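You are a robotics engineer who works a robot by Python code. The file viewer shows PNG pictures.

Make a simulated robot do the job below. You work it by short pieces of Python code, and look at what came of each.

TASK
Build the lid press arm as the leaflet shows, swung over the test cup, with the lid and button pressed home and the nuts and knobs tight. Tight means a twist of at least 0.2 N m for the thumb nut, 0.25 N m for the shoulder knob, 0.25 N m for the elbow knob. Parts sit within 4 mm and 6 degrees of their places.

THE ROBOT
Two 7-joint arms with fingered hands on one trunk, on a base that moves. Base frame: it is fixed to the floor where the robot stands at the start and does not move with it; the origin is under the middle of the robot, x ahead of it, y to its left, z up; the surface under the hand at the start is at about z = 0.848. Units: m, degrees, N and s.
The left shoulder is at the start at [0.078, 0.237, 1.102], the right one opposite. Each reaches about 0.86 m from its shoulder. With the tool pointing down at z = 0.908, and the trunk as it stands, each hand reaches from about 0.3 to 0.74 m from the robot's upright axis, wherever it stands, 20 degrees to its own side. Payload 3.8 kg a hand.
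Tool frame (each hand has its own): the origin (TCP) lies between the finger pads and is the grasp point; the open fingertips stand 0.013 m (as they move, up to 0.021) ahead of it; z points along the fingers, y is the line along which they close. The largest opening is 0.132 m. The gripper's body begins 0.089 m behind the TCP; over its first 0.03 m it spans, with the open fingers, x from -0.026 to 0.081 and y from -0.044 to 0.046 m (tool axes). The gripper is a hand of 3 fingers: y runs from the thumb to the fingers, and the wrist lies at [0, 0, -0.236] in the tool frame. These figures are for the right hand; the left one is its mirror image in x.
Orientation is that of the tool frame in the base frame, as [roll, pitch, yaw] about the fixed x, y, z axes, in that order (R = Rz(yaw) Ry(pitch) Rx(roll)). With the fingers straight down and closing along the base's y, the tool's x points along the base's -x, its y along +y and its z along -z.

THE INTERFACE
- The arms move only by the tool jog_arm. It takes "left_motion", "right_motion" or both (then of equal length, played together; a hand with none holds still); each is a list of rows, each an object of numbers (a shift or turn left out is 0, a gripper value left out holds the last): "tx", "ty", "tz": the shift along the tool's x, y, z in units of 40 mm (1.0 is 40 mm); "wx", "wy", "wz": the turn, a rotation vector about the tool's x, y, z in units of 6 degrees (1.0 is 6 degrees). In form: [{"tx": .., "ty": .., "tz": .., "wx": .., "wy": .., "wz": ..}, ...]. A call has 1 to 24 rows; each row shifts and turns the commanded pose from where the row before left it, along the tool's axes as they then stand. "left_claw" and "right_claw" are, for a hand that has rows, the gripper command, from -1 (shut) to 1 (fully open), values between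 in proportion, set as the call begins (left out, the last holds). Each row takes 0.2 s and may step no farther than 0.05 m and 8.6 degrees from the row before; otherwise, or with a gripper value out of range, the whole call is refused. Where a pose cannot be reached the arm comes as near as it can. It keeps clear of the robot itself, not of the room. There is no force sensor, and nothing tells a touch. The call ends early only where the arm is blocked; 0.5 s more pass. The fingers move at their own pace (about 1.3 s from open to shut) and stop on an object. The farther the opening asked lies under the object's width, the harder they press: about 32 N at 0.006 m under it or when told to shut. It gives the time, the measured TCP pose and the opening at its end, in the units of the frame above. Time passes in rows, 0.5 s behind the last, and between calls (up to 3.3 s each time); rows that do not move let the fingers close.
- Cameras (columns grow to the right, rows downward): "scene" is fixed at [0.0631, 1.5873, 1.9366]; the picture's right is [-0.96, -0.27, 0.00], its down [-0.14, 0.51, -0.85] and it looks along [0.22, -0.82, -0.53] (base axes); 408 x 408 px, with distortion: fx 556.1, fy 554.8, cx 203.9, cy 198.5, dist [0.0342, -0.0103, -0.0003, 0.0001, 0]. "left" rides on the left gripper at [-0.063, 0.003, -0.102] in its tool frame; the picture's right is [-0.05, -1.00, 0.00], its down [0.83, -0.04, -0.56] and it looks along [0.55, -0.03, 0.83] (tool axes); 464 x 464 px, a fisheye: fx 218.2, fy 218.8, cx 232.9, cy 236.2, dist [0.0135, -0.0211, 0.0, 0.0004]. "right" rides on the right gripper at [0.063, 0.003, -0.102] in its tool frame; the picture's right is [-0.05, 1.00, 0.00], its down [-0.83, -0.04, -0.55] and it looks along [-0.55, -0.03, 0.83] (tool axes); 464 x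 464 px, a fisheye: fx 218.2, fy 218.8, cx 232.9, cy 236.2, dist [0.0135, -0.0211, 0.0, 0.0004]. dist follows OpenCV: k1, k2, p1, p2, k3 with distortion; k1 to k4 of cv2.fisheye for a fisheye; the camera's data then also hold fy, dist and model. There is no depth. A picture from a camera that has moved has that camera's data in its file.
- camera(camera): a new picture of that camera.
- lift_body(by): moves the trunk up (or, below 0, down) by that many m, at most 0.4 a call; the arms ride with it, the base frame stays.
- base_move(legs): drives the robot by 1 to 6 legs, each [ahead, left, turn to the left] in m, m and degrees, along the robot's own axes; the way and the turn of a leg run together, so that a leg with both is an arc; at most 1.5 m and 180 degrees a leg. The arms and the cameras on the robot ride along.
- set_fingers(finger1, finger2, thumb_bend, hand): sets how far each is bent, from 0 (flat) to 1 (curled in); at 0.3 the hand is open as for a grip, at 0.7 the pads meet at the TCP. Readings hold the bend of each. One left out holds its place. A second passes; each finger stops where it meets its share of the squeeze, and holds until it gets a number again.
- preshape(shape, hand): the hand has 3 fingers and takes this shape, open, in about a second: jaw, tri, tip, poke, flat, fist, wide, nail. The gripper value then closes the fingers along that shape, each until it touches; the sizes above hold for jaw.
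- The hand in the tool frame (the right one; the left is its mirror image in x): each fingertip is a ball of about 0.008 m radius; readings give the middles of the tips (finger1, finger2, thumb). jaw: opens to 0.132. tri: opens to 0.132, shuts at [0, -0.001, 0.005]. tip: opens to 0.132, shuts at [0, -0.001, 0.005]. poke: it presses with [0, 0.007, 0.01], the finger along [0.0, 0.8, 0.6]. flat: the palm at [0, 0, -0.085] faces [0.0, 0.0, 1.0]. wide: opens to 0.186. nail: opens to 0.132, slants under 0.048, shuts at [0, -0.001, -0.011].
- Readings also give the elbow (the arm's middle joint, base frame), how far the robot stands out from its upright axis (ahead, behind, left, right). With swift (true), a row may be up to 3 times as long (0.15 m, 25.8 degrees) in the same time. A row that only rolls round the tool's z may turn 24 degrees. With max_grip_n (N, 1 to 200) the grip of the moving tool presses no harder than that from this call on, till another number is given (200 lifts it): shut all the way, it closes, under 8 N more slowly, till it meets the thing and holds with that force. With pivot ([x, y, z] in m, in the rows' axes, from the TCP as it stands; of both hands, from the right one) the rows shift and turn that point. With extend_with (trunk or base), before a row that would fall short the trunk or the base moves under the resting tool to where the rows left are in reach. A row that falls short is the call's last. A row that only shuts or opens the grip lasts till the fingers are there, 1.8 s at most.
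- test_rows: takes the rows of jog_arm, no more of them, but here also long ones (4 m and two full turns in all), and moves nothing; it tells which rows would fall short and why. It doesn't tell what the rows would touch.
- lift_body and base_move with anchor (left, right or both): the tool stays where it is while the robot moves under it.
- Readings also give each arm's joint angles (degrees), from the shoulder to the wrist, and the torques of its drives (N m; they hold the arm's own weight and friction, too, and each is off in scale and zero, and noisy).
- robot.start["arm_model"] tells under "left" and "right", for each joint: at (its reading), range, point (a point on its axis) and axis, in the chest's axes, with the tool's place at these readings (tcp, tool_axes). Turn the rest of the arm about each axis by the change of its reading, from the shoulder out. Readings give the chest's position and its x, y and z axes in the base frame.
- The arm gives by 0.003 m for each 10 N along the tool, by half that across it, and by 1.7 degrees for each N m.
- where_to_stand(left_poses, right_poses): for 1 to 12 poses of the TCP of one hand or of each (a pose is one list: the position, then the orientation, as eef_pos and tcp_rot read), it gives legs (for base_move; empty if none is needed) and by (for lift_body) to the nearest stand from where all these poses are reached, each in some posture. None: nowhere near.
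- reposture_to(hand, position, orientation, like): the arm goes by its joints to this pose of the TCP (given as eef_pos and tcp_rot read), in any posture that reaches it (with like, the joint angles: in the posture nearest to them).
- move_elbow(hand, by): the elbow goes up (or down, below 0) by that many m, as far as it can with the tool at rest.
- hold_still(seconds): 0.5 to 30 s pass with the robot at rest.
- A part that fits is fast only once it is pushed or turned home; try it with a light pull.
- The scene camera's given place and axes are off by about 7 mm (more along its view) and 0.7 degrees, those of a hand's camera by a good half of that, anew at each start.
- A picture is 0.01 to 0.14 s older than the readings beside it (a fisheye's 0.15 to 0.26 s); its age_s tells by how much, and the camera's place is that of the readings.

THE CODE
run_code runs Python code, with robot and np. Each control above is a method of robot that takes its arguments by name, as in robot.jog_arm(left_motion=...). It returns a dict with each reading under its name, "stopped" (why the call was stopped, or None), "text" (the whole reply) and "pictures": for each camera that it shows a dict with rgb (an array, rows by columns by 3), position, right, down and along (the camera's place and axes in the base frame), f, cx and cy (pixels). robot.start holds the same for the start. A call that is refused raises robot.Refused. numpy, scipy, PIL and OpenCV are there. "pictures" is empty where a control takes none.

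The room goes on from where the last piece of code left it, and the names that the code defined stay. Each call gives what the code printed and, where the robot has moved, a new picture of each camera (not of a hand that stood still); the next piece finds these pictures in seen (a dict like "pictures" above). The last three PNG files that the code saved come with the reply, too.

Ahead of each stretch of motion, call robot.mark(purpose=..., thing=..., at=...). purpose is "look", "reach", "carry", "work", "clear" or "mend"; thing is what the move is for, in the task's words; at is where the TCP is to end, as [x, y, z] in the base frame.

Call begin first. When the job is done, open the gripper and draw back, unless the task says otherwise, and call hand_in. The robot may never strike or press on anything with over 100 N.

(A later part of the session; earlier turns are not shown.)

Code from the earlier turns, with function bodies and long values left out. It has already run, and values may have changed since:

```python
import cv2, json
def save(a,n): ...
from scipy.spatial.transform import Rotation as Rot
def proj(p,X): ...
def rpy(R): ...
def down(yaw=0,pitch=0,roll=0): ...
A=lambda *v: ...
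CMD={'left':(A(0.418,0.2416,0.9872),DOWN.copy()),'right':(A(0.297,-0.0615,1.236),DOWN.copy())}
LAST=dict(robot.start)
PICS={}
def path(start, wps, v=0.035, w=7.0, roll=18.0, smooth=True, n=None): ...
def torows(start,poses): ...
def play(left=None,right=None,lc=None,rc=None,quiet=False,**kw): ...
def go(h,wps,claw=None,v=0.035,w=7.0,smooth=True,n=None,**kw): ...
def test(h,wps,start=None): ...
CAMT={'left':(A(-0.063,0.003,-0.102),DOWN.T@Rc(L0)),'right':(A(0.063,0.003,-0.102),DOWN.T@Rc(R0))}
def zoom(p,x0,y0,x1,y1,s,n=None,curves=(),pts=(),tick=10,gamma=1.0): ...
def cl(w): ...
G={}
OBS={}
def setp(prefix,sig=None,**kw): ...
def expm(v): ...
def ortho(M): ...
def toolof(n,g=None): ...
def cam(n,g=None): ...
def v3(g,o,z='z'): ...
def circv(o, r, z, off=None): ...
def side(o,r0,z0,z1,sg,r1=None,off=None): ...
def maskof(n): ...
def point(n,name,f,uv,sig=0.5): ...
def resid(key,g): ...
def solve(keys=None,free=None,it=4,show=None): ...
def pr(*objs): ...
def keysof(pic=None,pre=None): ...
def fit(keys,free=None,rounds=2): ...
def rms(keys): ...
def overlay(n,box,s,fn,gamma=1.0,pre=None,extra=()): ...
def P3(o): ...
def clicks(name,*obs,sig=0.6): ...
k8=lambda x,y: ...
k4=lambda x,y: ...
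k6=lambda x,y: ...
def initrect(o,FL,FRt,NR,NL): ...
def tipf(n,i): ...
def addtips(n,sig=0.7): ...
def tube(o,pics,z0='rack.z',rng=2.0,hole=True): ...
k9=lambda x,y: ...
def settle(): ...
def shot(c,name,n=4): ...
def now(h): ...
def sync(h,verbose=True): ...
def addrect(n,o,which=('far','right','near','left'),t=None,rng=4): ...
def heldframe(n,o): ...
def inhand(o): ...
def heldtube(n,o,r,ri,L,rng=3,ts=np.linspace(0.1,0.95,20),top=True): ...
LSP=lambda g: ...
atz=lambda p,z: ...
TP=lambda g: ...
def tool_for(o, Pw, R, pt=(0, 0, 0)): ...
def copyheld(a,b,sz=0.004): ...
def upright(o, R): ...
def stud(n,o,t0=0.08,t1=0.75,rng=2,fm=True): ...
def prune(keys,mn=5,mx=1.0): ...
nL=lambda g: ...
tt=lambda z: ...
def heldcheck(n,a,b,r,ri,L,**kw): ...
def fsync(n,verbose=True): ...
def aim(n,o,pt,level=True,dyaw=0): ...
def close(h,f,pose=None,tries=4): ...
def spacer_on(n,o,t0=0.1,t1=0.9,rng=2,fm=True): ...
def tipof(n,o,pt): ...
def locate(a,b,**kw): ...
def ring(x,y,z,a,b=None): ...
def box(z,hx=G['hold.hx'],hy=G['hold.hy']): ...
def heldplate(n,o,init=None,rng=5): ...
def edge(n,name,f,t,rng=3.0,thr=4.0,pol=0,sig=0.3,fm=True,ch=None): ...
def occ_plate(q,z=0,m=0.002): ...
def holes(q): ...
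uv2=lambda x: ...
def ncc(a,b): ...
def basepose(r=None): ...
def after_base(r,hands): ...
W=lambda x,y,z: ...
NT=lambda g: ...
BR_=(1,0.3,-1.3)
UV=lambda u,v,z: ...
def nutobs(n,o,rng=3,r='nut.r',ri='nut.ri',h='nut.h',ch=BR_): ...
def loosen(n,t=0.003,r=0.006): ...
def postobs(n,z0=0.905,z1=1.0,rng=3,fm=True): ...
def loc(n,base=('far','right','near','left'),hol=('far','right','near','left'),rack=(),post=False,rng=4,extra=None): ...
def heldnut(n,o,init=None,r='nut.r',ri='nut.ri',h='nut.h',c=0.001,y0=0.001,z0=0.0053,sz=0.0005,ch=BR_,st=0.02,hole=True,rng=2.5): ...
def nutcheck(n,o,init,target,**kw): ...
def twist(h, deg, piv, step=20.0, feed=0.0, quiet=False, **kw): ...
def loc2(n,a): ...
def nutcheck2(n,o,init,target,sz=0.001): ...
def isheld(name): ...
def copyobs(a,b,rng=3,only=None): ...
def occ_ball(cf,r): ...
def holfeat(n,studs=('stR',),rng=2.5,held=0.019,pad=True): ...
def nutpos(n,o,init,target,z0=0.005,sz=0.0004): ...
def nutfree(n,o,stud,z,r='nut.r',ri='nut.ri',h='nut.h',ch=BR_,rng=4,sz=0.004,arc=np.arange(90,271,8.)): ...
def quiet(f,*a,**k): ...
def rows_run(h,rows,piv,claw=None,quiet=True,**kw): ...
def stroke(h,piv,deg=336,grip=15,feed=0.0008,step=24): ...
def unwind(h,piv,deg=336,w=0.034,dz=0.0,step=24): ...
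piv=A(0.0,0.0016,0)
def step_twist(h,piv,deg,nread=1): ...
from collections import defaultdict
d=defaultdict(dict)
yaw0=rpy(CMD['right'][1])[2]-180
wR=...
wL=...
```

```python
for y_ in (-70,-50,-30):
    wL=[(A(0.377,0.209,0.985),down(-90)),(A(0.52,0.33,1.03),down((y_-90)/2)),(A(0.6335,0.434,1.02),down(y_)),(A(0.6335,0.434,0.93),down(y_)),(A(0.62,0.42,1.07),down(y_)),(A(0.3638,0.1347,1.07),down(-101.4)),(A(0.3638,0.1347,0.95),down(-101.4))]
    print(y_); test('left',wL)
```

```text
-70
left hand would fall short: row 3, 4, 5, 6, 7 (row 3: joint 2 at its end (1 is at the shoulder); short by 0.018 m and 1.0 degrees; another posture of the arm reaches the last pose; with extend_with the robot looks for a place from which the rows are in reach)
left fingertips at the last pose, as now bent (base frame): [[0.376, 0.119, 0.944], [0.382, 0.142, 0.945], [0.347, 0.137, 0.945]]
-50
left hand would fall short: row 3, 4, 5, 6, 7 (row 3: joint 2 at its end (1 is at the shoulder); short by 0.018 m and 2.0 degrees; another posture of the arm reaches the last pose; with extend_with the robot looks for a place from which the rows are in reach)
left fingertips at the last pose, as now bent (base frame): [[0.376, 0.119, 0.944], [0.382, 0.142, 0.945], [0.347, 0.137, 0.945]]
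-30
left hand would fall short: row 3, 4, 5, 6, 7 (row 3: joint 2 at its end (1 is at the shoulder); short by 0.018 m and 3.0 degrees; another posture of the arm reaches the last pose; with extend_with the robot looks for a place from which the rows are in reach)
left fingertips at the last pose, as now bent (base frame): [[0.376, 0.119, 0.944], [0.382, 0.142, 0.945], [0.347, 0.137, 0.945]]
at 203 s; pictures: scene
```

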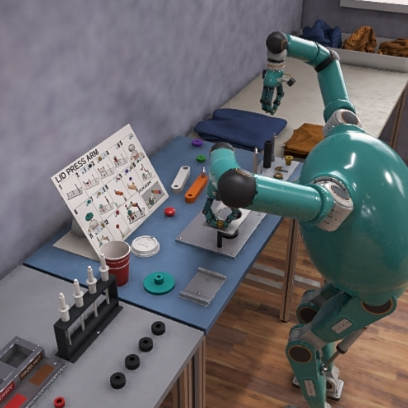

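```python
AM=robot.start['arm_model']
print(AM['left'])
def chest(r=None):
    r=r or LAST; return np.array(r['chest position']),ortho(np.array(r['chest axes']).T)
def FK(h,q,ch=None,full=False):
    m=AM[h]; R=np.eye(3); t=np.zeros(3); pts=[]; axs=[]
    for i in range(7):
        a=np.array(m['axis'][i]); a/=np.linalg.norm(a); p=np.array(m['point'][i]); pts.append(R@p+t); axs.append(R@a)
        Q=expm(a*np.radians(q[i]-m['at'][i])); t=t+R@(p-Q@p); R=R@Q
    P=R@np.array(m['tcp'])+t; M=R@ortho(np.array(m['tool_axes']).T); c,C=ch or chest()
    if full: return c+C@P,C@M,[c+C@p for p in pts],[C@a for a in axs]
    return c+C@P,C@M
for h in ('left','right'):
    p,R=FK(h,LAST[h+'_joint angles']); print(p.round(4),np.round(rpy(R),1),LAST[h+'_eef_pos'],LAST[h+'_tcp_rot'])
def IK(h,p,R,q0,ch=None,it=60,lim=True):
    q=np.array(q0,float); rg=np.array(AM[h]['range'])
    for _ in range(it):
        P,M,pts,axs=FK(h,q,ch,True); e=np.r_[p-P,0.3*Rot.from_matrix(R@M.T).as_rotvec()]
        if np.linalg.norm(e)<1e-4: break
        J=np.array([np.r_[np.cross(a,P-o),0.3*a] for a,o in zip(axs,pts)]).T
        for k in range(3):
            dq=np.degrees(J.T@np.linalg.solve(J@J.T+1e-5*np.eye(6),e)); 
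            bad=((q<=rg[:,0]+1e-6)&(dq<0))|((q>=rg[:,1]-1e-6)&(dq>0))
            if not lim or not bad.any(): break
            J[:,bad]=0
        dq*=min(1,15/np.abs(dq).max()); q+=dq
        if lim: q=np.clip(q,rg[:,0],rg[:,1])
    return q,np.linalg.norm(e)
def sols(h,p,R,N=60,ch=None):
    rg=np.array(AM[h]['range']); out=[]; rs=np.random.RandomState(0)
    for i in range(N):
        q,e=IK(h,p,R,rg[:,0]+(rg[:,1]-rg[:,0])*rs.rand(7),ch)
        if e<2e-4: out.append(q)
    return out
np.set_printoptions(linewidth=200,suppress=True)
for nm,p,R in (('cup',A(0.6335,0.434,0.935),down(-50)),('hol',A(0.3638,0.1347,1.07),down(-101))):
    S=sols('left',p,R,80); S.sort(key=lambda q:(q[5]>0,q[0])); print(nm)
    for q in S[::2]: print(q.round(0),FK('left',q,None,True)[2][3].round(2))
```

```text
{'at': [89.58, 77.04, -37.98, 120.31, -76.7, 108.55, -23.03], 'range': [[-66.0, 170.0], [-23.0, 147.0], [-147.0, 147.0], [2.0, 144.0], [-164.0, 164.0], [-115.0, 115.0], [-172.0, 172.0]], 'point': [[0.02, 0.1739, 0.0], [0.0404, 0.2369, 0.0193], [0.089, 0.3169, 0.0437], [0.2182, 0.488, 0.12], [0.2592, 0.4182, 0.1783], [0.3019, 0.2416, 0.2675], [0.3241, 0.2416, 0.2172]], 'axis': [[0.0, -0.9553, -0.2955], [0.0074, -0.2955, 0.9553], [-0.5023, -0.8272, -0.252], [0.677, -0.1949, -0.7097], [-0.2109, 0.8725, -0.4408], [0.8419, 0.3913, 0.3716], [-0.4038, 0.0, 0.9149]], 'slides': [False, False, False, False, False, False, False], 'tcp': [0.3973, 0.2416, 0.0513], 'tool_axes': [[-0.9149, -0.0001, -0.4038], [-0.0001, 1.0, 0.0], [0.4038, 0.0, -0.9149]]}
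[0.3753 0.2065 0.9447] [-179.9    0.1   90.6] [0.375, 0.2077, 0.9445] [180.0, 0.1, 90.5]
[ 0.3048 -0.2563  1.1358] [-179.8   -0.1  155.1] [0.3052, -0.2552, 1.1365] [-179.8, 0.0, 155.0]
cup
[  82.   61.  -19.   61.   61. -115.   51.] [0.36 0.46 1.06]
[  83.   63.  -24.   61.   65. -113.   52.] [0.36 0.47 1.07]
[  87.   68.  -38.   61.   76. -107.   55.] [0.35 0.48 1.09]
[  93.   72.  -51.   62.   85. -101.   56.] [0.34 0.48 1.12]
[ 102.   19.   70.   62.  -61. -115.   -5.] [0.42 0.26 1.06]
[ 106.   18.   77.   62.  -68. -111.   -7.] [0.42 0.25 1.08]
[ 109.   17.   83.   62.  -74. -107.   -8.] [0.42 0.24 1.09]
[ 113.   17.   90.   62.  -81. -103.   -9.] [0.42 0.23 1.11]
[118.  76. -99.  62. 110. -85.  53.] [0.34 0.48 1.19]
[ 134.   71. -132.   62.  129.  -74.   47.] [0.34 0.45 1.23]
[  82.   61.  -20.   61. -119.  115. -129.] [0.36 0.46 1.06]
[  90.   70.  -44.   62. -100.  104. -125.] [0.35 0.48 1.1 ]
[109.  17.  82.  62. 107. 108. 172.] [0.42 0.24 1.09]
[114.  17.  91.  62.  98. 102. 171.] [0.42 0.23 1.11]
[119.  17. 100.  62.  89.  97. 170.] [0.42 0.23 1.14]
[125.  19. 112.  62.  78.  89. 171.] [0.42 0.23 1.17]
[127.  21. 117.  62.  73.  86. 172.] [0.41 0.23 1.18]
[127.  21. 117.  62.  73.  86. 172.] [0.41 0.23 1.18]
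[ 129.   74. -121.   62.  -58.   78. -130.] [0.34 0.46 1.22]
[ 139.   68. -144.   61.  -41.   70. -137.] [0.34 0.43 1.25]
[ 140.   67. -147.   61.  -39.   70. -138.] [0.35 0.43 1.25]
code89:26: RuntimeWarning: divide by zero encountered in scalar divide
  dq*=min(1,15/np.abs(dq).max()); q+=dq
hol
[ 111.   57.  -40.  121.  117. -115.   91.] [0.39 0.4  1.17]
[ 115.   61.  -46.  121.  118. -110.   88.] [0.38 0.41 1.19]
[ 162.   70. -106.  122.  131.  -80.   67.] [0.28 0.42 1.34]
[111.  58. -40. 121. -63. 115. -89.] [0.39 0.4  1.17]
[111.  58. -41. 121. -63. 115. -90.] [0.39 0.4  1.17]
[122.  65. -55. 122. -60. 104. -95.] [0.37 0.42 1.22]
[ 134.   70.  -72.  122.  -57.   95. -101.] [0.34 0.43 1.26]
at 203 s; pictures: none, as the robot has not moved
```

```python
qL=np.array(LAST['left_joint angles'])
def track(h,q,poses,ch=None):
    out=[]
    for p,R in poses:
        q,e=IK(h,p,R,q,ch); out.append((q.copy(),e))
    return out
tr=track('left',qL,path(CMD['left'],[(A(0.385,0.225,1.0),down(-90)),(A(0.41,0.27,1.03),down(-90))],v=0.01))
q0=tr[-1][0]; print(q0.round(0),tr[-1][1])
for tgt,yw in ((A(0.62,0.42,1.04),-50),(A(0.60,0.40,1.05),-50)):
  for seed in ([100,70,-65,62,-85,95,-125],[115,74,-95,62,-70,85,-128]):
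    q1,e=IK('left',tgt,down(yw),seed); print('end',q1.round(0),e)
    for s in np.linspace(0,1,9):
        P,M,pts,_=FK('left',q0+(q1-q0)*s,None,True); print('  ',P.round(3),uv2(P).round(3),'tilt %.0f'%np.degrees(np.arccos(-M[2,2])),'elbow',pts[3].round(2))
```

```text
[ -34.  128.   80.  115.  -61.   91. -120.] 5.196381125834426e-05
end [ 111.   75.  -64.   60.  -87.  108. -123.] 3.854579311242706e-06
   [0.41 0.27 1.03] [0.349 0.346 1.03 ] tilt 0 elbow [0.24 0.51 1.25]
   [0.447 0.346 1.062] [0.37  0.427 1.062] tilt 6 elbow [0.2  0.54 1.25]
   [0.467 0.419 1.078] [0.376 0.502 1.078] tilt 10 elbow [0.18 0.56 1.23]
   [0.481 0.474 1.069] [0.378 0.56  1.069] tilt 12 elbow [0.17 0.57 1.19]
   [0.499 0.502 1.043] [0.39  0.591 1.043] tilt 13 elbow [0.19 0.58 1.16]
   [0.526 0.501 1.013] [0.417 0.595 1.013] tilt 14 elbow [0.22 0.57 1.13]
   [0.559 0.477 0.996] [0.453 0.578 0.996] tilt 13 elbow [0.26 0.55 1.13]
   [0.592 0.446 1.002] [0.492 0.554 1.002] tilt 8 elbow [0.31 0.52 1.14]
   [0.62 0.42 1.04] [0.525 0.534 1.04 ] tilt 0 elbow [0.34 0.47 1.18]
end [ 127.   77.  -94.   60.  -72.   98. -125.] 2.0464899827980068e-06
   [0.41 0.27 1.03] [0.349 0.346 1.03 ] tilt 0 elbow [0.24 0.51 1.25]
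   [0.444 0.344 1.054] [0.368 0.425 1.054] tilt 4 elbow [0.2  0.54 1.25]
   [0.464 0.412 1.061] [0.373 0.495 1.061] tilt 8 elbow [0.18 0.56 1.23]
   [0.48  0.459 1.045] [0.38  0.544 1.045] tilt 12 elbow [0.17 0.57 1.19]
   [0.501 0.476 1.014] [0.397 0.565 1.014] tilt 16 elbow [0.19 0.58 1.16]
   [0.53  0.466 0.985] [0.427 0.561 0.985] tilt 18 elbow [0.23 0.57 1.14]
   [0.562 0.441 0.973] [0.464 0.543 0.973] tilt 16 elbow [0.27 0.54 1.15]
   [0.593 0.421 0.988] [0.499 0.53  0.988] tilt 11 elbow [0.31 0.51 1.17]
   [0.62 0.42 1.04] [0.525 0.534 1.04 ] tilt 0 elbow [0.33 0.47 1.22]
end [ 111.   78.  -63.   69.  -84.  109. -117.] 6.524397270678853e-06
   [0.41 0.27 1.03] [0.349 0.346 1.03 ] tilt 0 elbow [0.24 0.51 1.25]
   [0.443 0.342 1.06 ] [0.366 0.422 1.06 ] tilt 6 elbow [0.2  0.54 1.25]
   [0.46  0.408 1.076] [0.37  0.491 1.076] tilt 9 elbow [0.18 0.56 1.23]
   [0.472 0.458 1.07 ] [0.372 0.542 1.07 ] tilt 10 elbow [0.17 0.57 1.2 ]
   [0.489 0.483 1.049] [0.384 0.57  1.049] tilt 12 elbow [0.18 0.58 1.17]
   [0.513 0.481 1.024] [0.408 0.573 1.024] tilt 13 elbow [0.21 0.57 1.14]
   [0.544 0.458 1.011] [0.442 0.557 1.011] tilt 12 elbow [0.26 0.55 1.13]
   [0.574 0.427 1.017] [0.478 0.532 1.017] tilt 8 elbow [0.3  0.52 1.15]
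   [0.6  0.4  1.05] [0.509 0.51  1.05 ] tilt 0 elbow [0.33 0.48 1.19]
end [ 129.   80.  -94.   69.  -71.   99. -119.] 4.617769997693323e-06
   [0.41 0.27 1.03] [0.349 0.346 1.03 ] tilt 0 elbow [0.24 0.51 1.25]
   [0.44  0.34  1.054] [0.364 0.42  1.054] tilt 4 elbow [0.2  0.54 1.25]
   [0.458 0.402 1.062] [0.369 0.485 1.062] tilt 7 elbow [0.18 0.56 1.23]
   [0.472 0.445 1.049] [0.375 0.529 1.049] tilt 11 elbow [0.17 0.57 1.2 ]
   [0.492 0.459 1.024] [0.392 0.548 1.024] tilt 14 elbow [0.19 0.58 1.17]
   [0.519 0.448 1.   ] [0.42  0.542 1.   ] tilt 16 elbow [0.22 0.57 1.15]
   [0.549 0.424 0.99 ] [0.454 0.524 0.99 ] tilt 15 elbow [0.26 0.55 1.16]
   [0.577 0.403 1.005] [0.486 0.509 1.005] tilt 10 elbow [0.3  0.52 1.18]
   [0.6  0.4  1.05] [0.509 0.51  1.05 ] tilt 0 elbow [0.32 0.48 1.23]
at 203 s; pictures: none, as the robot has not moved
```

```python
p0,R0=CMD['left']
PL=[(p0,R0)]*2+path((p0,R0),[(p0+A(0.002,0.002,0.04),R0),(A(0.42,0.30,1.04),down(-90))],v=0.025)
wR=[(A(0.325,-0.14,1.125),down(35)),(A(0.347,-0.02,1.10),down(95)),(A(0.349,0.052,1.025),down(148)),(A(0.3495,0.060,0.974),down(174))]
PR=path(CMD['right'],wR,v=0.04,w=8.4,smooth=False); print(len(PL),len(PR))
PLf=PL+[PL[-1]]*(len(PR)-len(PL))
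r=robot.test_rows(left_motion=torows(CMD['left'],PLf),right_motion=torows(CMD['right'],PR)); print(r['text'])
if 'short' not in r['text']:
    robot.mark(purpose='carry',thing='thumb nut',at=[0.3495,0.060,0.974])
    r=play(left=PLf,right=PR,lc=cl(0.042))
    shot('right','R47'); zoom(PICS['R47'],0,0,464,464,2,'r.png',tick=20)
```

```text
10 24
every row is in reach
left fingertips at the last pose, as now bent (base frame): [[0.435, 0.286, 1.035], [0.437, 0.31, 1.036], [0.403, 0.298, 1.036]]
right fingertips at the last pose, as now bent (base frame): [[0.359, 0.041, 0.969], [0.336, 0.046, 0.969], [0.351, 0.076, 0.97]]
left t=208.6 pos [0.419  0.2998 1.0393] err mm [-1.  -0.2 -0.7] rot err [ 0.3 -0.5 -0.2] w 0.0421 q [-33.7, 124.7, 79.8, 112.3, -62.2, 94.3, -125.3] tau [7.46, 2.45, 5.14, -2.51, -0.04, -0.17, 0.03]
right t=208.6 pos [0.3497 0.0585 0.9726] err mm [ 0.2 -1.5 -1.4] rot err [-0.3  0.1 -0.1] w 0.0161 q [117.2, 32.7, -62.5, 111.8, 101.1, -99.7, -162.6] tau [14.2, 4.74, 7.02, -1.1, 0.14, -0.21, -0.07]
at 209 s; pictures: scene, right, left, r.png
```

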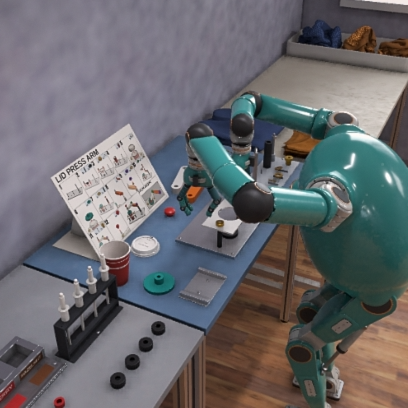

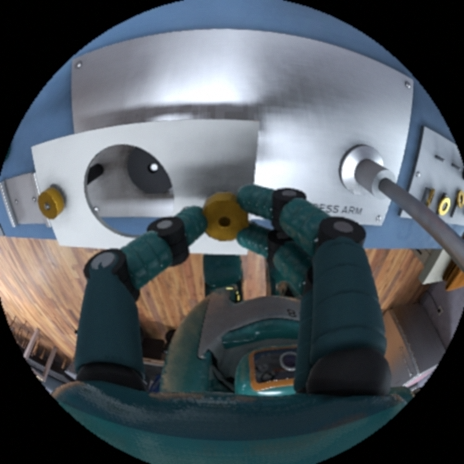

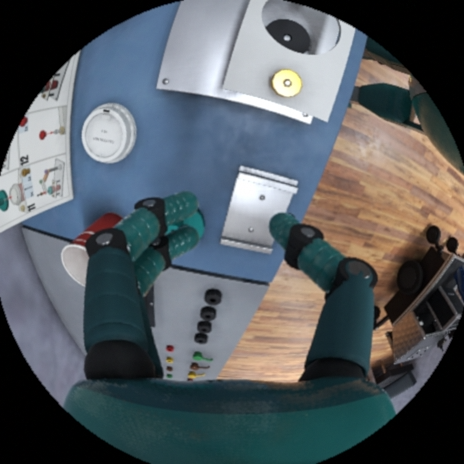

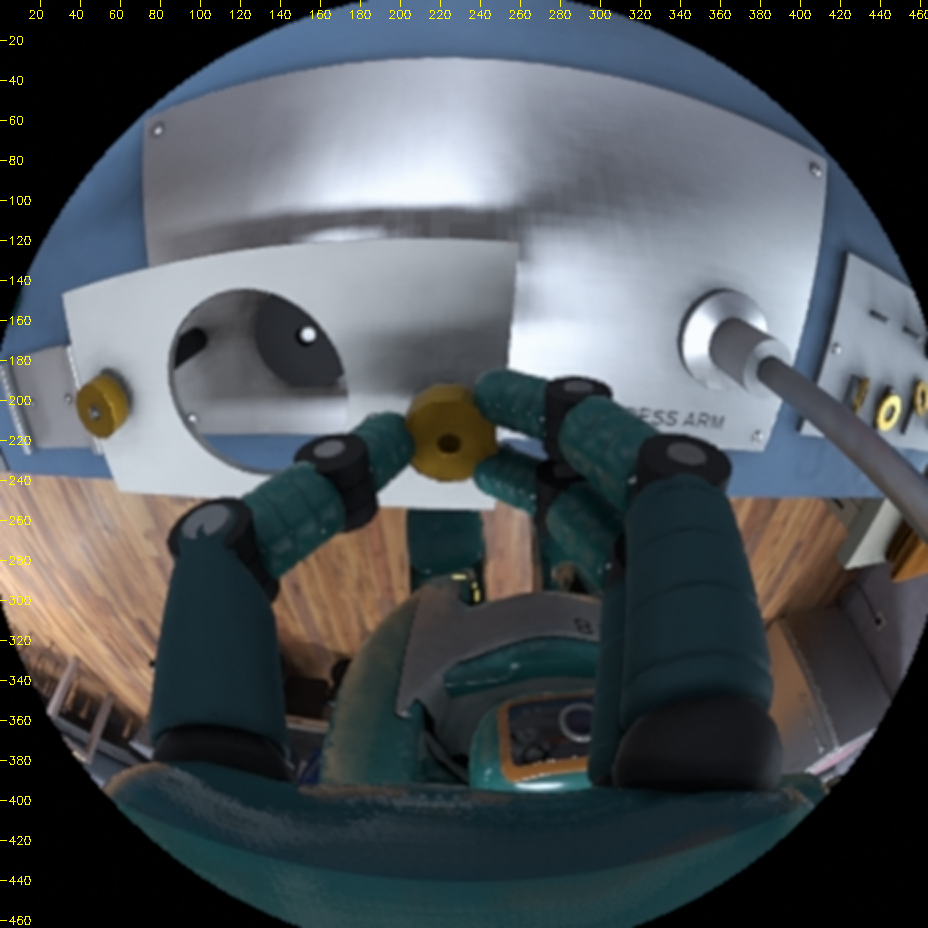

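```python
shot('left','L47')
loosen('R47'); holfeat('R47',studs=())
rms(keysof('R47')); pr('pR47')
nutpos('R47','hn47','hn1c','stR')
overlay('R47',(20,20,420,270),2.6,'a.png')
overlay('R47',(190,175,270,255),10,'b.png')
zoom(PICS['R47'],20,170,90,240,12,'c.png')
```

```text
R47/base_far 48 0.31; R47/base_right 48 0.25; R47/base_near 20 0.32; R47/base_left 21 0.16; R47/padS_t 25 0.52; R47/holS_far 46 0.60; R47/holS_near 23 0.45; R47/holS_left 39 0.58; R47/holS_right 19 0.39; R47/holS_R 25 0.25
pR47 tx=1.4(0.1) ty=-1.3(0.1) tz=-0.9(0.1) rx=1.7(0.4) ry=4.3(0.7) rz=1.4(0.6)
R47 nut [-0.46 -0.76 12.88] along/lateral [-0.38  0.81] tcp z 0.9735 inhand [-2.2 -1.2  6.2] true-cmd [ 0.85 -2.57 -0.54]
at 209 s; pictures: a.png, b.png, c.png
```

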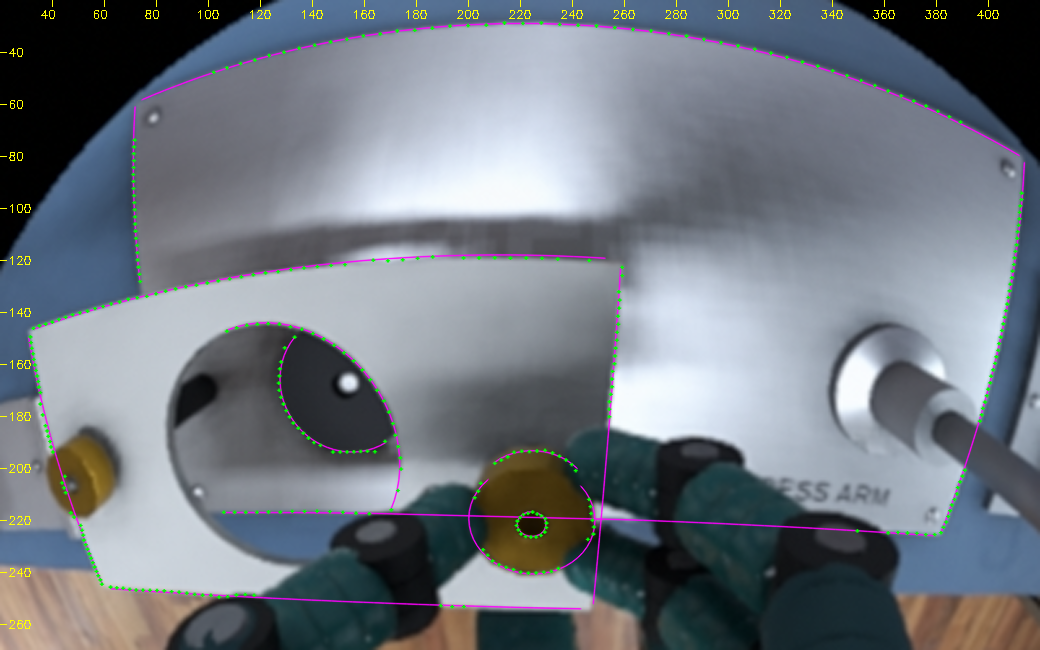

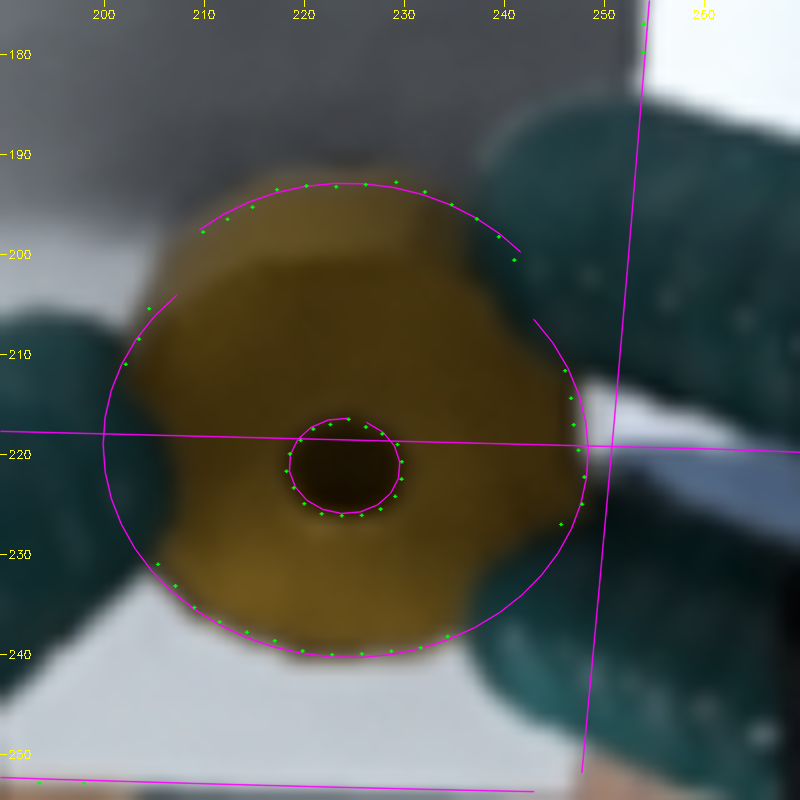

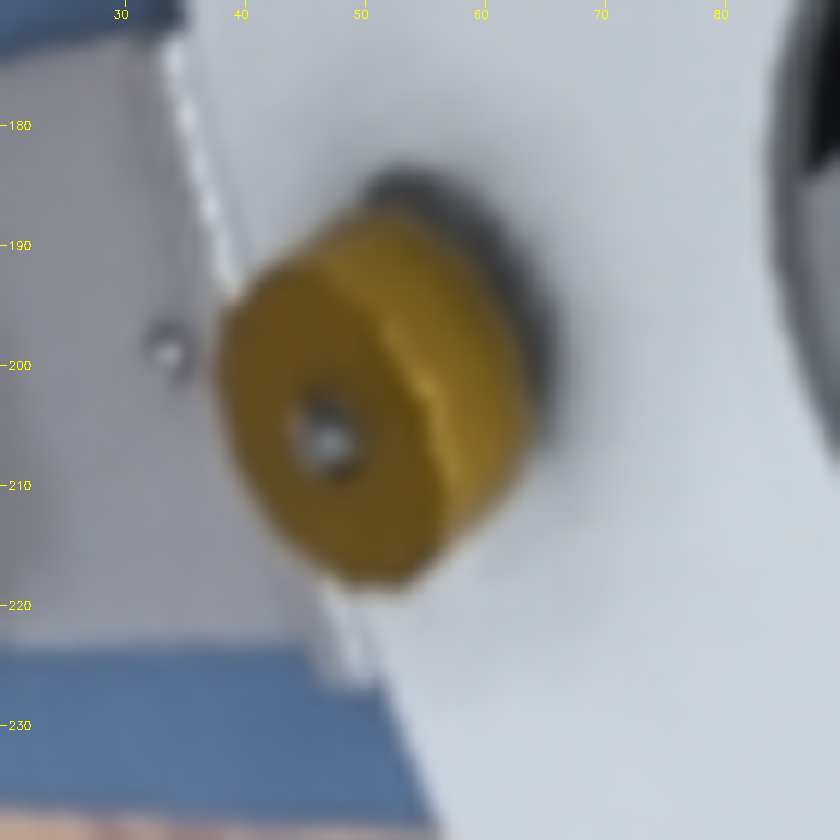

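```python
loosen('L47'); holfeat('L47',studs=(),held=0); rms(keysof('L47')); pr('pL47')
setp('nLf',x=(G['stL.x'],0.0005),y=(G['stL.y'],0.0005),z=(0.944,0.003),zb=(0.934,0.003),r=(0.0135,0.001))
for n in ('R47','L47'):
    PICS[n]['occ']=[]
    edge(n,'nLf_t',circv('nLf','nLf.r','nLf.z'),np.arange(90,271,10.),rng=2.5,fm=False,ch=BR_)
    edge(n,'nLf_n',circv('nLf','nLf.r','nLf.z'),np.arange(-60,61,10.),rng=1.8,fm=False)
    edge(n,'nLf_b',circv('nLf','nLf.r','nLf.zb'),np.arange(-70,71,10.),rng=2.5,fm=False,ch=BR_)
ks=keysof('R47','nLf')+keysof('L47','nLf'); fit(ks,free=['nLf.'],rounds=3); rms(ks); pr('nLf')
ex=lambda n:[circv('nLf','nLf.r','holS.z')(G,cam(n)['position'],np.arange(-90,91,10.))]
overlay('R47',(25,175,80,230),14,'a.png',pre='nLf',extra=ex('R47'))
overlay('L47',(260,55,315,110),14,'b.png',pre='nLf',extra=ex('L47'))
for n in ('L24','R24','L25','R23','L26','R22'):
    for o in ('n1','n2'):
        c=cam(n); X=A(G[o+'.x'],G[o+'.y'],0.845); print(n,o,proj(c,X[None]).round(0),np.linalg.norm(X-c['position']).round(3))
```

```text
pruned ('L47', 'base_right') 0
pruned ('L47', 'base_near') 1
pruned ('L47', 'holS_right') 0
L47/base_far 17 0.15; L47/base_left 60 0.23; L47/padS_t 29 0.29; L47/holS_far 25 0.18; L47/holS_near 27 0.29; L47/holS_left 48 0.31; L47/holS_R 26 0.31
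pL47 tx=0.8(0.2) ty=1.7(0.2) tz=1.3(0.2) rx=-1.0(1.1) ry=2.8(0.8) rz=3.1(1.1)
R47/nLf_t 19 0.51; R47/nLf_n 13 0.81; R47/nLf_b 15 0.33; L47/nLf_t 19 0.39; L47/nLf_n 13 0.19; L47/nLf_b 14 0.38
nLf x=378.8(0.1) y=209.6(0.1) z=944.2(0.1) zb=934.5(0.2) r=13.0(0.0)
L24 n1 [[131. 316.]] 0.778
L24 n2 [[316. 256.]] 0.534
R24 n1 [[428. 253.]] 0.818
R24 n2 [[494. 124.]] 1.016
L25 n1 [[ 13. 308.]] 0.657
L25 n2 [[231. 200.]] 0.171
R23 n1 [[166. 271.]] 0.562
R23 n2 [[353. 309.]] 0.791
L26 n1 [[ 19. 305.]] 0.68
L26 n2 [[221. 206.]] 0.201
R22 n1 [[229. 216.]] 0.125
R22 n2 [[522. 218.]] 0.611
at 209 s; pictures: a.png, b.png
```

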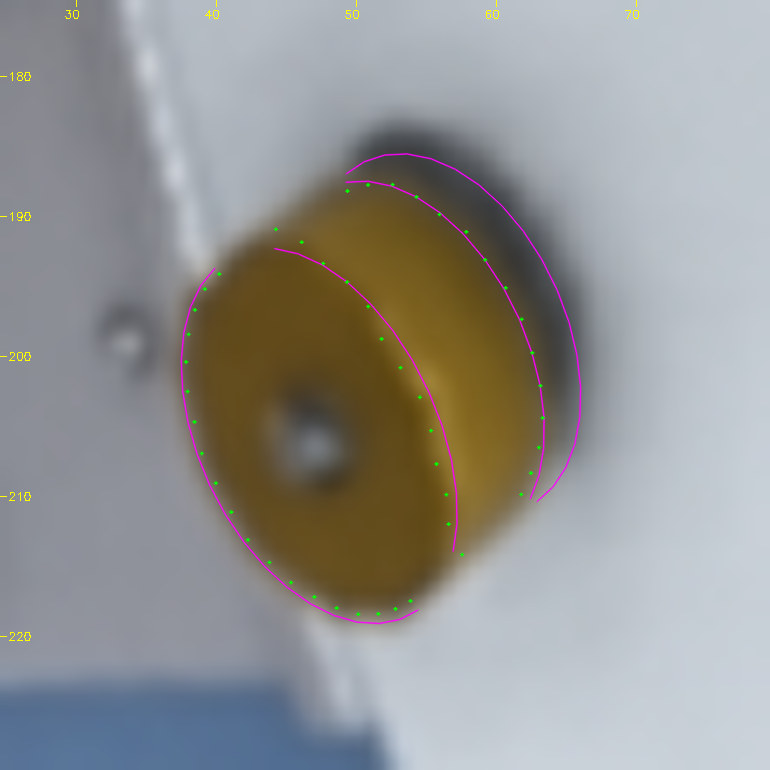

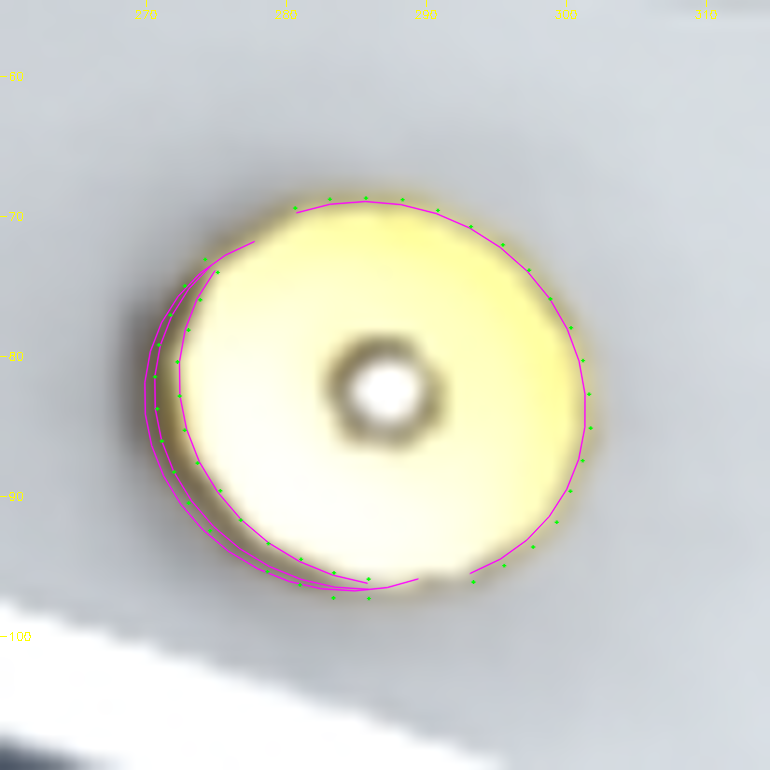

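```python
ims=[]
for n,o in (('R21','n1'),('R22','n1'),('R23','n1'),('L24','n2'),('L25','n2'),('L26','n2'),('L16','n2'),('R16','n1')):
    c=cam(n); X=A(G[o+'.x'],G[o+'.y'],0.845); u=proj(c,X[None])[0]; d=np.linalg.norm(X-c['position']); e=(c['position']-X)/d
    print(n,o,u.round(0),d.round(3),'elev %.0f'%np.degrees(np.arcsin(e[2])),toolof(n)[0].round(3))
    hw=int(max(10,0.026/d*218))
    if 20<u[0]<444 and 20<u[1]<444:
        im=zoom(PICS[n],u[0]-hw,u[1]-hw,u[0]+hw,u[1]+hw,340/(2*hw),tick=0); im=cv2.resize(im,(340,340)); cv2.putText(im,n,(5,20),0,0.6,(255,255,0),1); ims.append(im)
while len(ims)%3: ims.append(np.zeros_like(ims[0]))
save(np.vstack([np.hstack(ims[i:i+3]) for i in range(0,len(ims),3)]),'a.png')
```

```text
R21 n1 [229. 194.] 0.154 elev 67 [ 0.764 -0.195  0.887]
R22 n1 [229. 216.] 0.125 elev 61 [ 0.764 -0.196  0.854]
R23 n1 [166. 271.] 0.562 elev 44 [ 0.441 -0.066  1.137]
L24 n2 [316. 256.] 0.534 elev 45 [0.566 0.395 1.121]
L25 n2 [231. 200.] 0.171 elev 65 [0.883 0.401 0.895]
L26 n2 [221. 206.] 0.201 elev 63 [0.875 0.419 0.92 ]
L16 n2 [519. 194.] 0.514 elev 13 [0.38  0.397 0.857]
R16 n1 [272. 290.] 0.36 elev 41 [ 0.55  -0.208  0.982]
at 209 s; pictures: a.png
```

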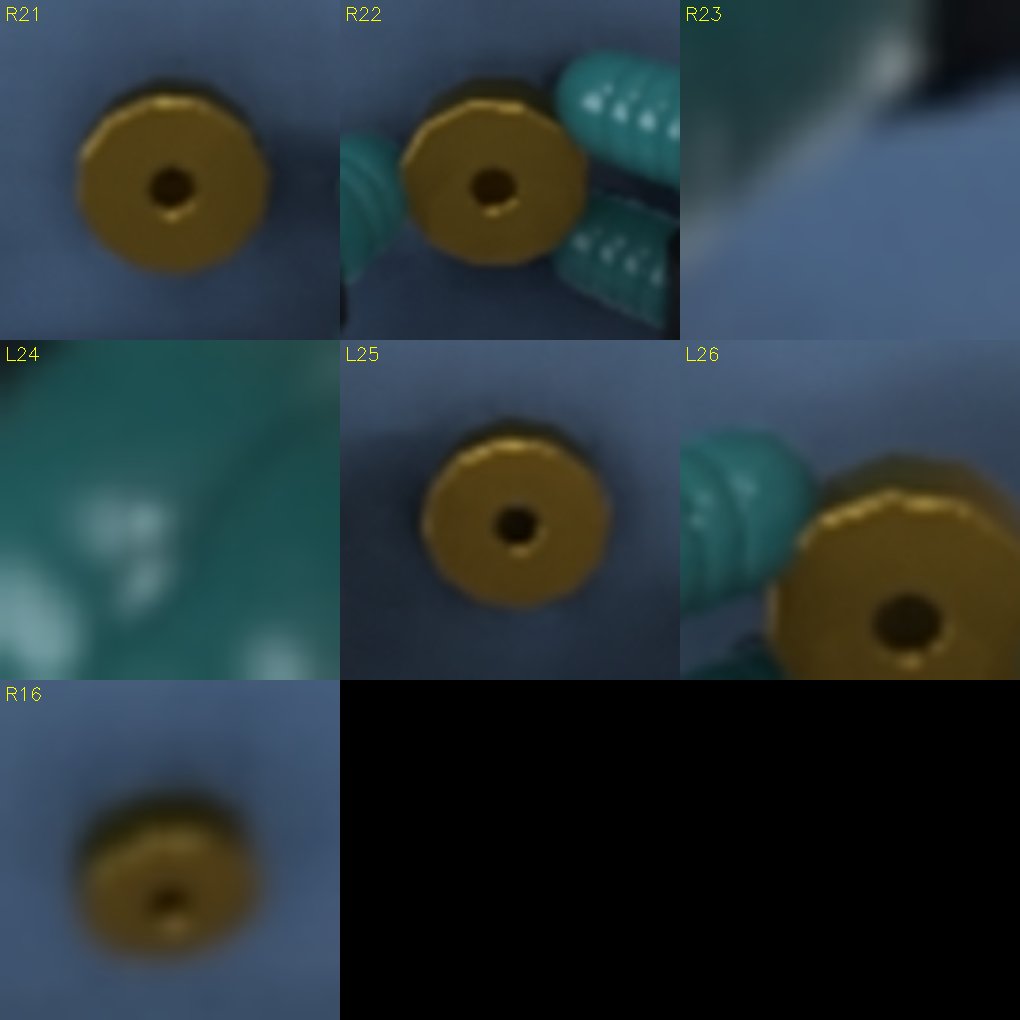

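```python
setp('nLf',x=(G['stL.x'],0.0005),y=(G['stL.y'],0.0005),z=(0.944,0.003),r=(0.0135,0.001))
for n in ('R47','L47'):
    for k in keysof(n,'nLf'): del OBS[k]
    edge(n,'nLf_t',circv('nLf','nLf.r','nLf.z'),np.arange(90,271,7.5),rng=2.5,fm=False,ch=BR_)
    for sg in (1,-1): edge(n,'nLf_s%d'%sg,side('nLf','nLf.r',0.9355,0.943,sg),np.linspace(0,1,6),rng=2,fm=False,ch=BR_)
    ks=keysof(n,'nLf'); fit(ks,free=['nLf.'],rounds=3); rms(ks); pr('nLf')
for rr in (0.0130,0.0133,0.0136):
    for n,o in (('R21','n1'),('R22','n1'),('L25','n2')):
        setp('tn',x=(G[o+'.x'],0.005),y=(G[o+'.y'],0.005),z=(0.851,0.01)); PICS[n]['occ']=[]
        edge(n,'tn_t',circv('tn',rr,'tn.z'),np.arange(75,286,7.5),rng=3,fm=False,ch=BR_); fit(keysof(n,'tn_'),free=['tn.'],rounds=3)
        print(rr,n,'rim z over table %.1f'%((G['tn.z']-0.8395)*1e3),'tcp z %.4f'%toolof(n)[0][2],end=' | '); del OBS[(n,'tn_t')]
    print()
```

```text
R47/nLf_t 25 0.09; R47/nLf_s1 6 0.07; R47/nLf_s-1 6 0.10
nLf x=379.0(0.1) y=209.3(0.5) z=944.3(0.4) zb=934.5(0.2) r=12.5(0.1)
L47/nLf_t 25 0.08; L47/nLf_s1 6 0.25; L47/nLf_s-1 6 0.12
nLf x=378.7(0.4) y=209.7(0.2) z=942.8(1.7) zb=934.5(0.2) r=13.6(0.2)
0.013 R21 rim z over table 17.5 tcp z 0.8865 | 0.013 R22 rim z over table 13.8 tcp z 0.8545 | 0.013 L25 rim z over table 16.9 tcp z 0.8947 | 
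0.0133 R21 rim z over table 14.6 tcp z 0.8865 | 0.0133 R22 rim z over table 11.7 tcp z 0.8545 | 0.0133 L25 rim z over table 13.7 tcp z 0.8947 | 
0.0136 R21 rim z over table 11.7 tcp z 0.8865 | 0.0136 R22 rim z over table 9.6 tcp z 0.8545 | 0.0136 L25 rim z over table 10.6 tcp z 0.8947 |
at 209 s; pictures: none, as the robot has not moved
```

```python
held=sorted({k.split('.')[0] for k in G if k.startswith('hn')}); print(held)
for n in ['L27','L28','L29','L30','L31','L32','L33','L34','L35','L36','L37','R27','R47']:
    os_=sorted({k[1].split('_')[0] for k in keysof(n) if k[1].startswith('hn')})
    p,T_=toolof(n); s=''
    for o in os_:
        t,_=inhand(o); c=cam(n)['position']; X=p+T_@t; st=v3(G,'stL' if n[0]=='L' else 'stR')
        for zt in (0.005,0.001):
            Xz=c+(X-c)*((p[2]-zt)-c[2])/(X[2]-c[2]); e=T_.T@((Xz-st)*[1,1,0]); s+=' | z%.0f inhand %s err %s'%(zt*1e3,np.round((T_.T@(Xz-p))[:2]*1e3,1),np.round(e[:2]*1e3,1))
    print(n,os_,'tcp z %.4f'%p[2],'cmd z %.4f'%PICS[n]['cmd'][0][2],'yaw %.0f'%((rpy(T_)[2])%360-180),s, np.round(np.array(PICS[n]['tips'])[:,:2]*1e3,1).tolist())
```

```text
['hn1', 'hn1b', 'hn1c', 'hn2', 'hn2b', 'hn2c', 'hn2d', 'hn2e', 'hn2f', 'hn2g', 'hn2h', 'hn2i', 'hn2j', 'hn2k', 'hn47']
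L27 ['hn2b'] tcp z 1.1322 cmd z 1.1300 yaw -175  | z5 inhand [0.4 1.7] err [  14.8 -100.4] | z1 inhand [-2.   1.8] err [  12.4 -100.4] [[-12.1, 18.0], [12.2, 14.6], [-0.4, -17.1]]
L28 ['hn2c'] tcp z 0.9653 cmd z 0.9668 yaw -170  | z5 inhand [0.5 1.7] err [0.3 0.3] | z1 inhand [-2.   1.7] err [-2.2  0.4] [[-12.1, 18.0], [12.2, 14.6], [-0.4, -17.1]]
L29 ['hn2d'] tcp z 0.9606 cmd z 0.9574 yaw -170  | z5 inhand [1.1 1.6] err [-0.1 -0.2] | z1 inhand [-1.4  1.7] err [-2.6 -0.1] [[-11.7, 18.3], [12.2, 14.6], [-0.4, -17.1]]
L30 ['hn2e'] tcp z 0.9600 cmd z 0.9574 yaw 70  | z5 inhand [0.9 1.9] err [-1.5 -0.5] | z1 inhand [-1.5  2. ] err [-4.  -0.5] [[-11.7, 18.3], [12.2, 14.6], [-0.4, -17.1]]
L31 ['hn2f'] tcp z 0.9603 cmd z 0.9579 yaw 70  | z5 inhand [0.8 1.9] err [-0.3  0.8] | z1 inhand [-1.6  2. ] err [-2.7  0.8] [[-11.7, 18.3], [12.2, 14.6], [-0.4, -17.1]]
L32 ['hn2g'] tcp z 0.9603 cmd z 0.9579 yaw 70  | z5 inhand [0.8 2. ] err [0.5 0.4] | z1 inhand [-1.6  2. ] err [-1.9  0.4] [[-11.7, 18.3], [12.2, 14.6], [-0.4, -17.1]]
L33 ['hn2h'] tcp z 0.9606 cmd z 0.9579 yaw -40  | z5 inhand [0.7 2.1] err [-0.7  0.2] | z1 inhand [-1.7  2.1] err [-3.1  0.2] [[-11.7, 18.3], [11.7, 15.7], [-0.4, -17.1]]
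L34 ['hn2i'] tcp z 0.9629 cmd z 0.9619 yaw -40  | z5 inhand [0.4 2.1] err [-0.2  0.7] | z1 inhand [-2.   2.1] err [-2.6  0.7] [[-12.5, 17.7], [11.7, 15.7], [-0.4, -17.1]]
L35 ['hn2j'] tcp z 0.9631 cmd z 0.9619 yaw -172  | z5 inhand [0.5 2.2] err [-0.2  0.1] | z1 inhand [-1.9  2.2] err [-2.6  0.2] [[-12.5, 17.7], [11.7, 15.7], [-0.4, -17.1]]
L36 ['hn2k'] tcp z 0.9568 cmd z 0.9570 yaw -148  | z5 inhand [0.7 1.6] err [ 1.4 -0.8] | z1 inhand [-1.7  1.7] err [-1.1 -0.7] [[-11.3, 18.5], [11.7, 15.3], [-0.4, -17.1]]
L37 [] tcp z 0.9574 cmd z 0.9570 yaw -172  [[-11.1, 25.9], [12.5, 25.2], [-0.4, -27.3]]
R27 ['hn1c'] tcp z 1.1373 cmd z 1.1400 yaw -25  | z5 inhand [-1.5 -0.8] err [ -95.2 -305.4] | z1 inhand [ 0.8 -0.5] err [ -92.9 -305.1] [[11.9, 15.8], [-11.7, 14.2], [-0.1, -19.2]]
R47 ['hn47'] tcp z 0.9735 cmd z 0.9740 yaw 174  | z5 inhand [-1.6 -1.1] err [0.2 0.8] | z1 inhand [ 0.7 -0.8] err [2.5 1.1] [[12.2, 15.0], [-11.6, 12.7], [0.3, -18.1]]
at 209 s; pictures: none, as the robot has not moved
```

```python
fsync('R47')
pT,RT=toolof('R47'); pivR=A(0.001,-0.0006,0)
tg=v3(G,'stR',0.0)-RT@pivR; Rraw=CMD['right'][1]
print(tg-pT)
robot.mark(purpose='carry',thing='thumb nut',at=[float(tg[0]),float(tg[1]),0.956])
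r=go('right',[(atz(tg,0.965),Rraw,0.005),(atz(tg,0.956),Rraw,0.003)],smooth=False)
def nutR(n,init):
    shot('right',n); loosen(n); quiet(holfeat,n,studs=())
    o='hn'+n[1:]; quiet(heldnut,n,o,init,r=0.0132,h=0.010,z0=0.001,sz=0.001,st=0.01)
    p,T_=toolof(n); t,_=inhand(o); X=p+T_@t; e=T_.T@((X-v3(G,'stR'))*[1,1,0])
    print(n,'tcp z %.4f cmd %.4f'%(p[2],CMD['right'][0][2]),'inhand',np.round(t*1e3,1),'nut top %.4f'%X[2],'err tool',np.round(e[:2]*1e3,1),'true-cmd',np.round((p-CMD['right'][0])*1e3,1))
    overlay(n,(190,175,270,255),10,'b.png',pre=o)
nutR('R48','hn47')
```

```text
sync R47 true-cmd [ 0.85 -2.57 -0.54] [0.   0.54 0.13]
[-0.0026  0.0016 -0.9735]
right t=210.4 pos [0.3469 0.0589 0.9565] err mm [-0.8 -0.1  0.5] rot err [-0.3  0.1 -0.1] w 0.016 q [115.7, 32.2, -63.8, 112.8, 99.1, -98.6, -161.9] tau [13.39, 3.67, 6.6, -0.27, 0.28, 0.0, -0.06]
Traceback (most recent call last):
  File "code9", line 47, in f
    return circ(o,r,z,off)(g,c,t+np.degrees(np.arctan2(e[1],e[0])))
           ~~~~~~~~~~~~~~~^^^^^^^^^^^^^^^^^^^^^^^^^^^^^^^^^^^^^^^^^
  File "code9", line 42, in f
    return O+np.stack([d[0]+rr*np.cos(a),d[1]+rr*np.sin(a),np.full(len(a),val(g,z))],1)@R.T
                                                                          ~~~^^^^^
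  File "code9", line 32, in val
    def val(g,k): return g[k] if isinstance(k,str) else (k(g) if callable(k) else k)
                                                         ~^^^
  File "code63", line 12, in <lambda>
    edge(n,o+'_b',circv(q,r,lambda g:c-g[h]),np.arange(-42,43,7.),rng=2,fm=False,ch=(0,0,1),sig=0.5)
                                       ~^^^
KeyError: 0.01
at 211 s; pictures: scene, right
```

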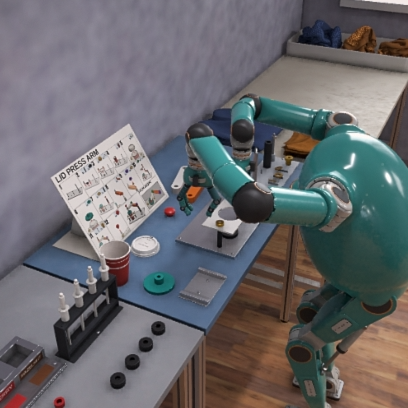

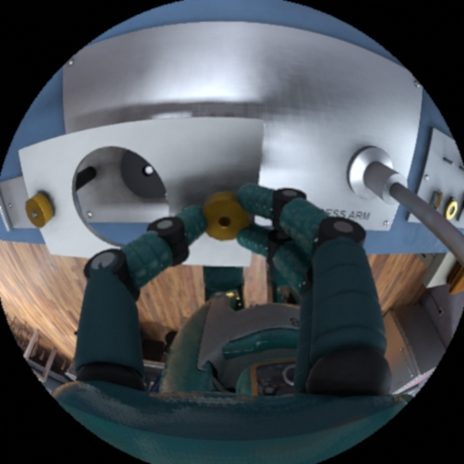

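```python
G['nut.r']=0.0132; G['nut.h']=0.010
def nutR(n,init):
    shot('right',n); loosen(n); quiet(holfeat,n,studs=())
    o='hn'+n[1:]; quiet(heldnut,n,o,init,z0=0.001,sz=0.001,st=0.01)
    p,T_=toolof(n); t,_=inhand(o); X=p+T_@t; e=T_.T@((X-v3(G,'stR'))*[1,1,0])
    print(n,'tcp z %.4f cmd %.4f'%(p[2],CMD['right'][0][2]),'inhand',np.round(t*1e3,1),'nut top %.4f'%X[2],'err tool',np.round(e[:2]*1e3,1),'true-cmd',np.round((p-CMD['right'][0])*1e3,1))
    overlay(n,(190,175,270,255),10,'b.png',pre=o)
nutR('R48b','hn47'); print(LAST['right_joint torques'],LAST['right_eef_pos'])
```

```text
R48b tcp z 0.9561 cmd 0.9560 inhand [-0.4 -0.8  3.3] nut top 0.9528 err tool [-0.9  0.1] true-cmd [ 0.6 -0.4  0.1]
[13.36, 4.18, 6.56, -0.42, 0.34, -0.03, -0.02] [0.3468, 0.0589, 0.9566]
at 211 s; pictures: b.png
```

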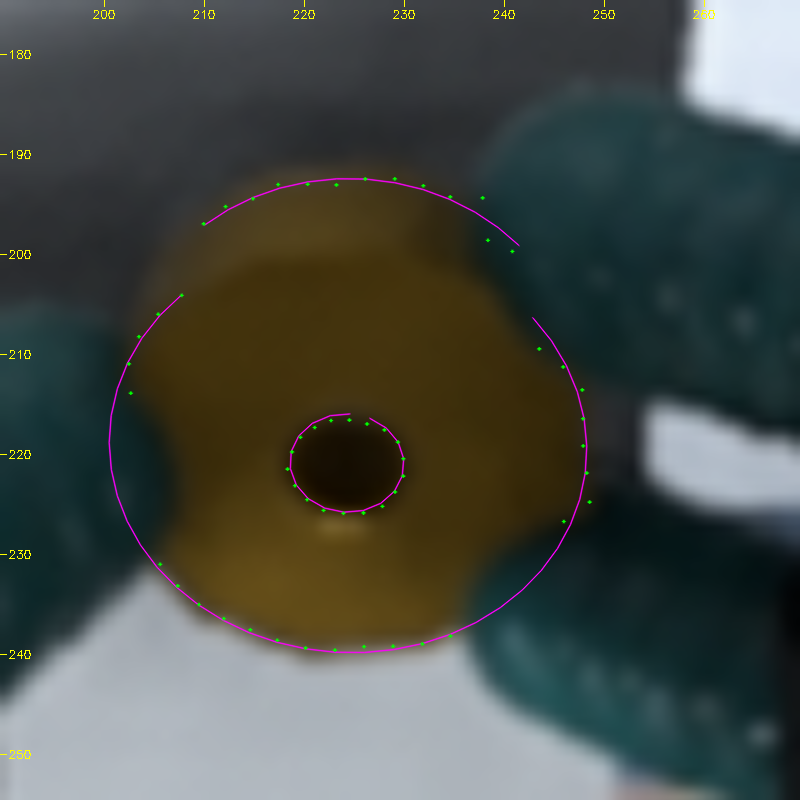

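```python
robot.mark(purpose='work',thing='thumb nut',at=[0.3488,0.0595,0.948])
rows=[dict(tz=0.0035/0.04)]*2+[dict(wz=330/14/6)]*7+[dict(tz=0.001/0.04)]+[dict(wz=330/14/6)]*7
r=rows_run('right',rows,pivR,quiet=False)
def nutR(n,init=None,z0=0.001):
    shot('right',n); loosen(n); quiet(holfeat,n,studs=())
    o='nR'+n[1:]; setp(o,x=(G['stR.x'],0.0001),y=(G['stR.y'],0.0001),z=(z0,0.004)); PICS[n]['occ']=[]
    edge(n,o+'_t',circv(o,'nut.r',lambda g:g[o+'.z']-0.001),np.r_[np.arange(125,236,6.)],rng=4,fm=False,ch=BR_)
    fit(keysof(n,o+'_'),free=[o+'.'],rounds=3); p,T_=toolof(n)
    print(n,'tcp z %.4f cmd %.4f'%(p[2],CMD['right'][0][2]),'nut top %.4f'%G[o+'.z'],'stud in tool',np.round(T_.T@(v3(G,o)-p)*1e3,1),'true-cmd',np.round((p-CMD['right'][0])*1e3,1))
    overlay(n,(190,175,270,255),8,'b.png',pre=o)
nutR('R49',z0=0.948)
```

```text
right t=214.8 pos [0.3473 0.0584 0.9501] err mm [-0.8 -0.1  2.1] rot err [-0.2  0.1 -0.1] w 0.0164 q [139.8, 37.7, -91.5, 113.6, 113.8, -71.9, 160.7] tau [11.16, 3.96, 4.75, -1.29, 0.39, -0.23, 0.03]
R49 tcp z 0.9494 cmd 0.9480 nut top 0.9472 stud in tool [ 0.1 -1.   2.3] true-cmd [ 1.1 -0.1  1.4]
at 215 s; pictures: scene, right, b.png
```

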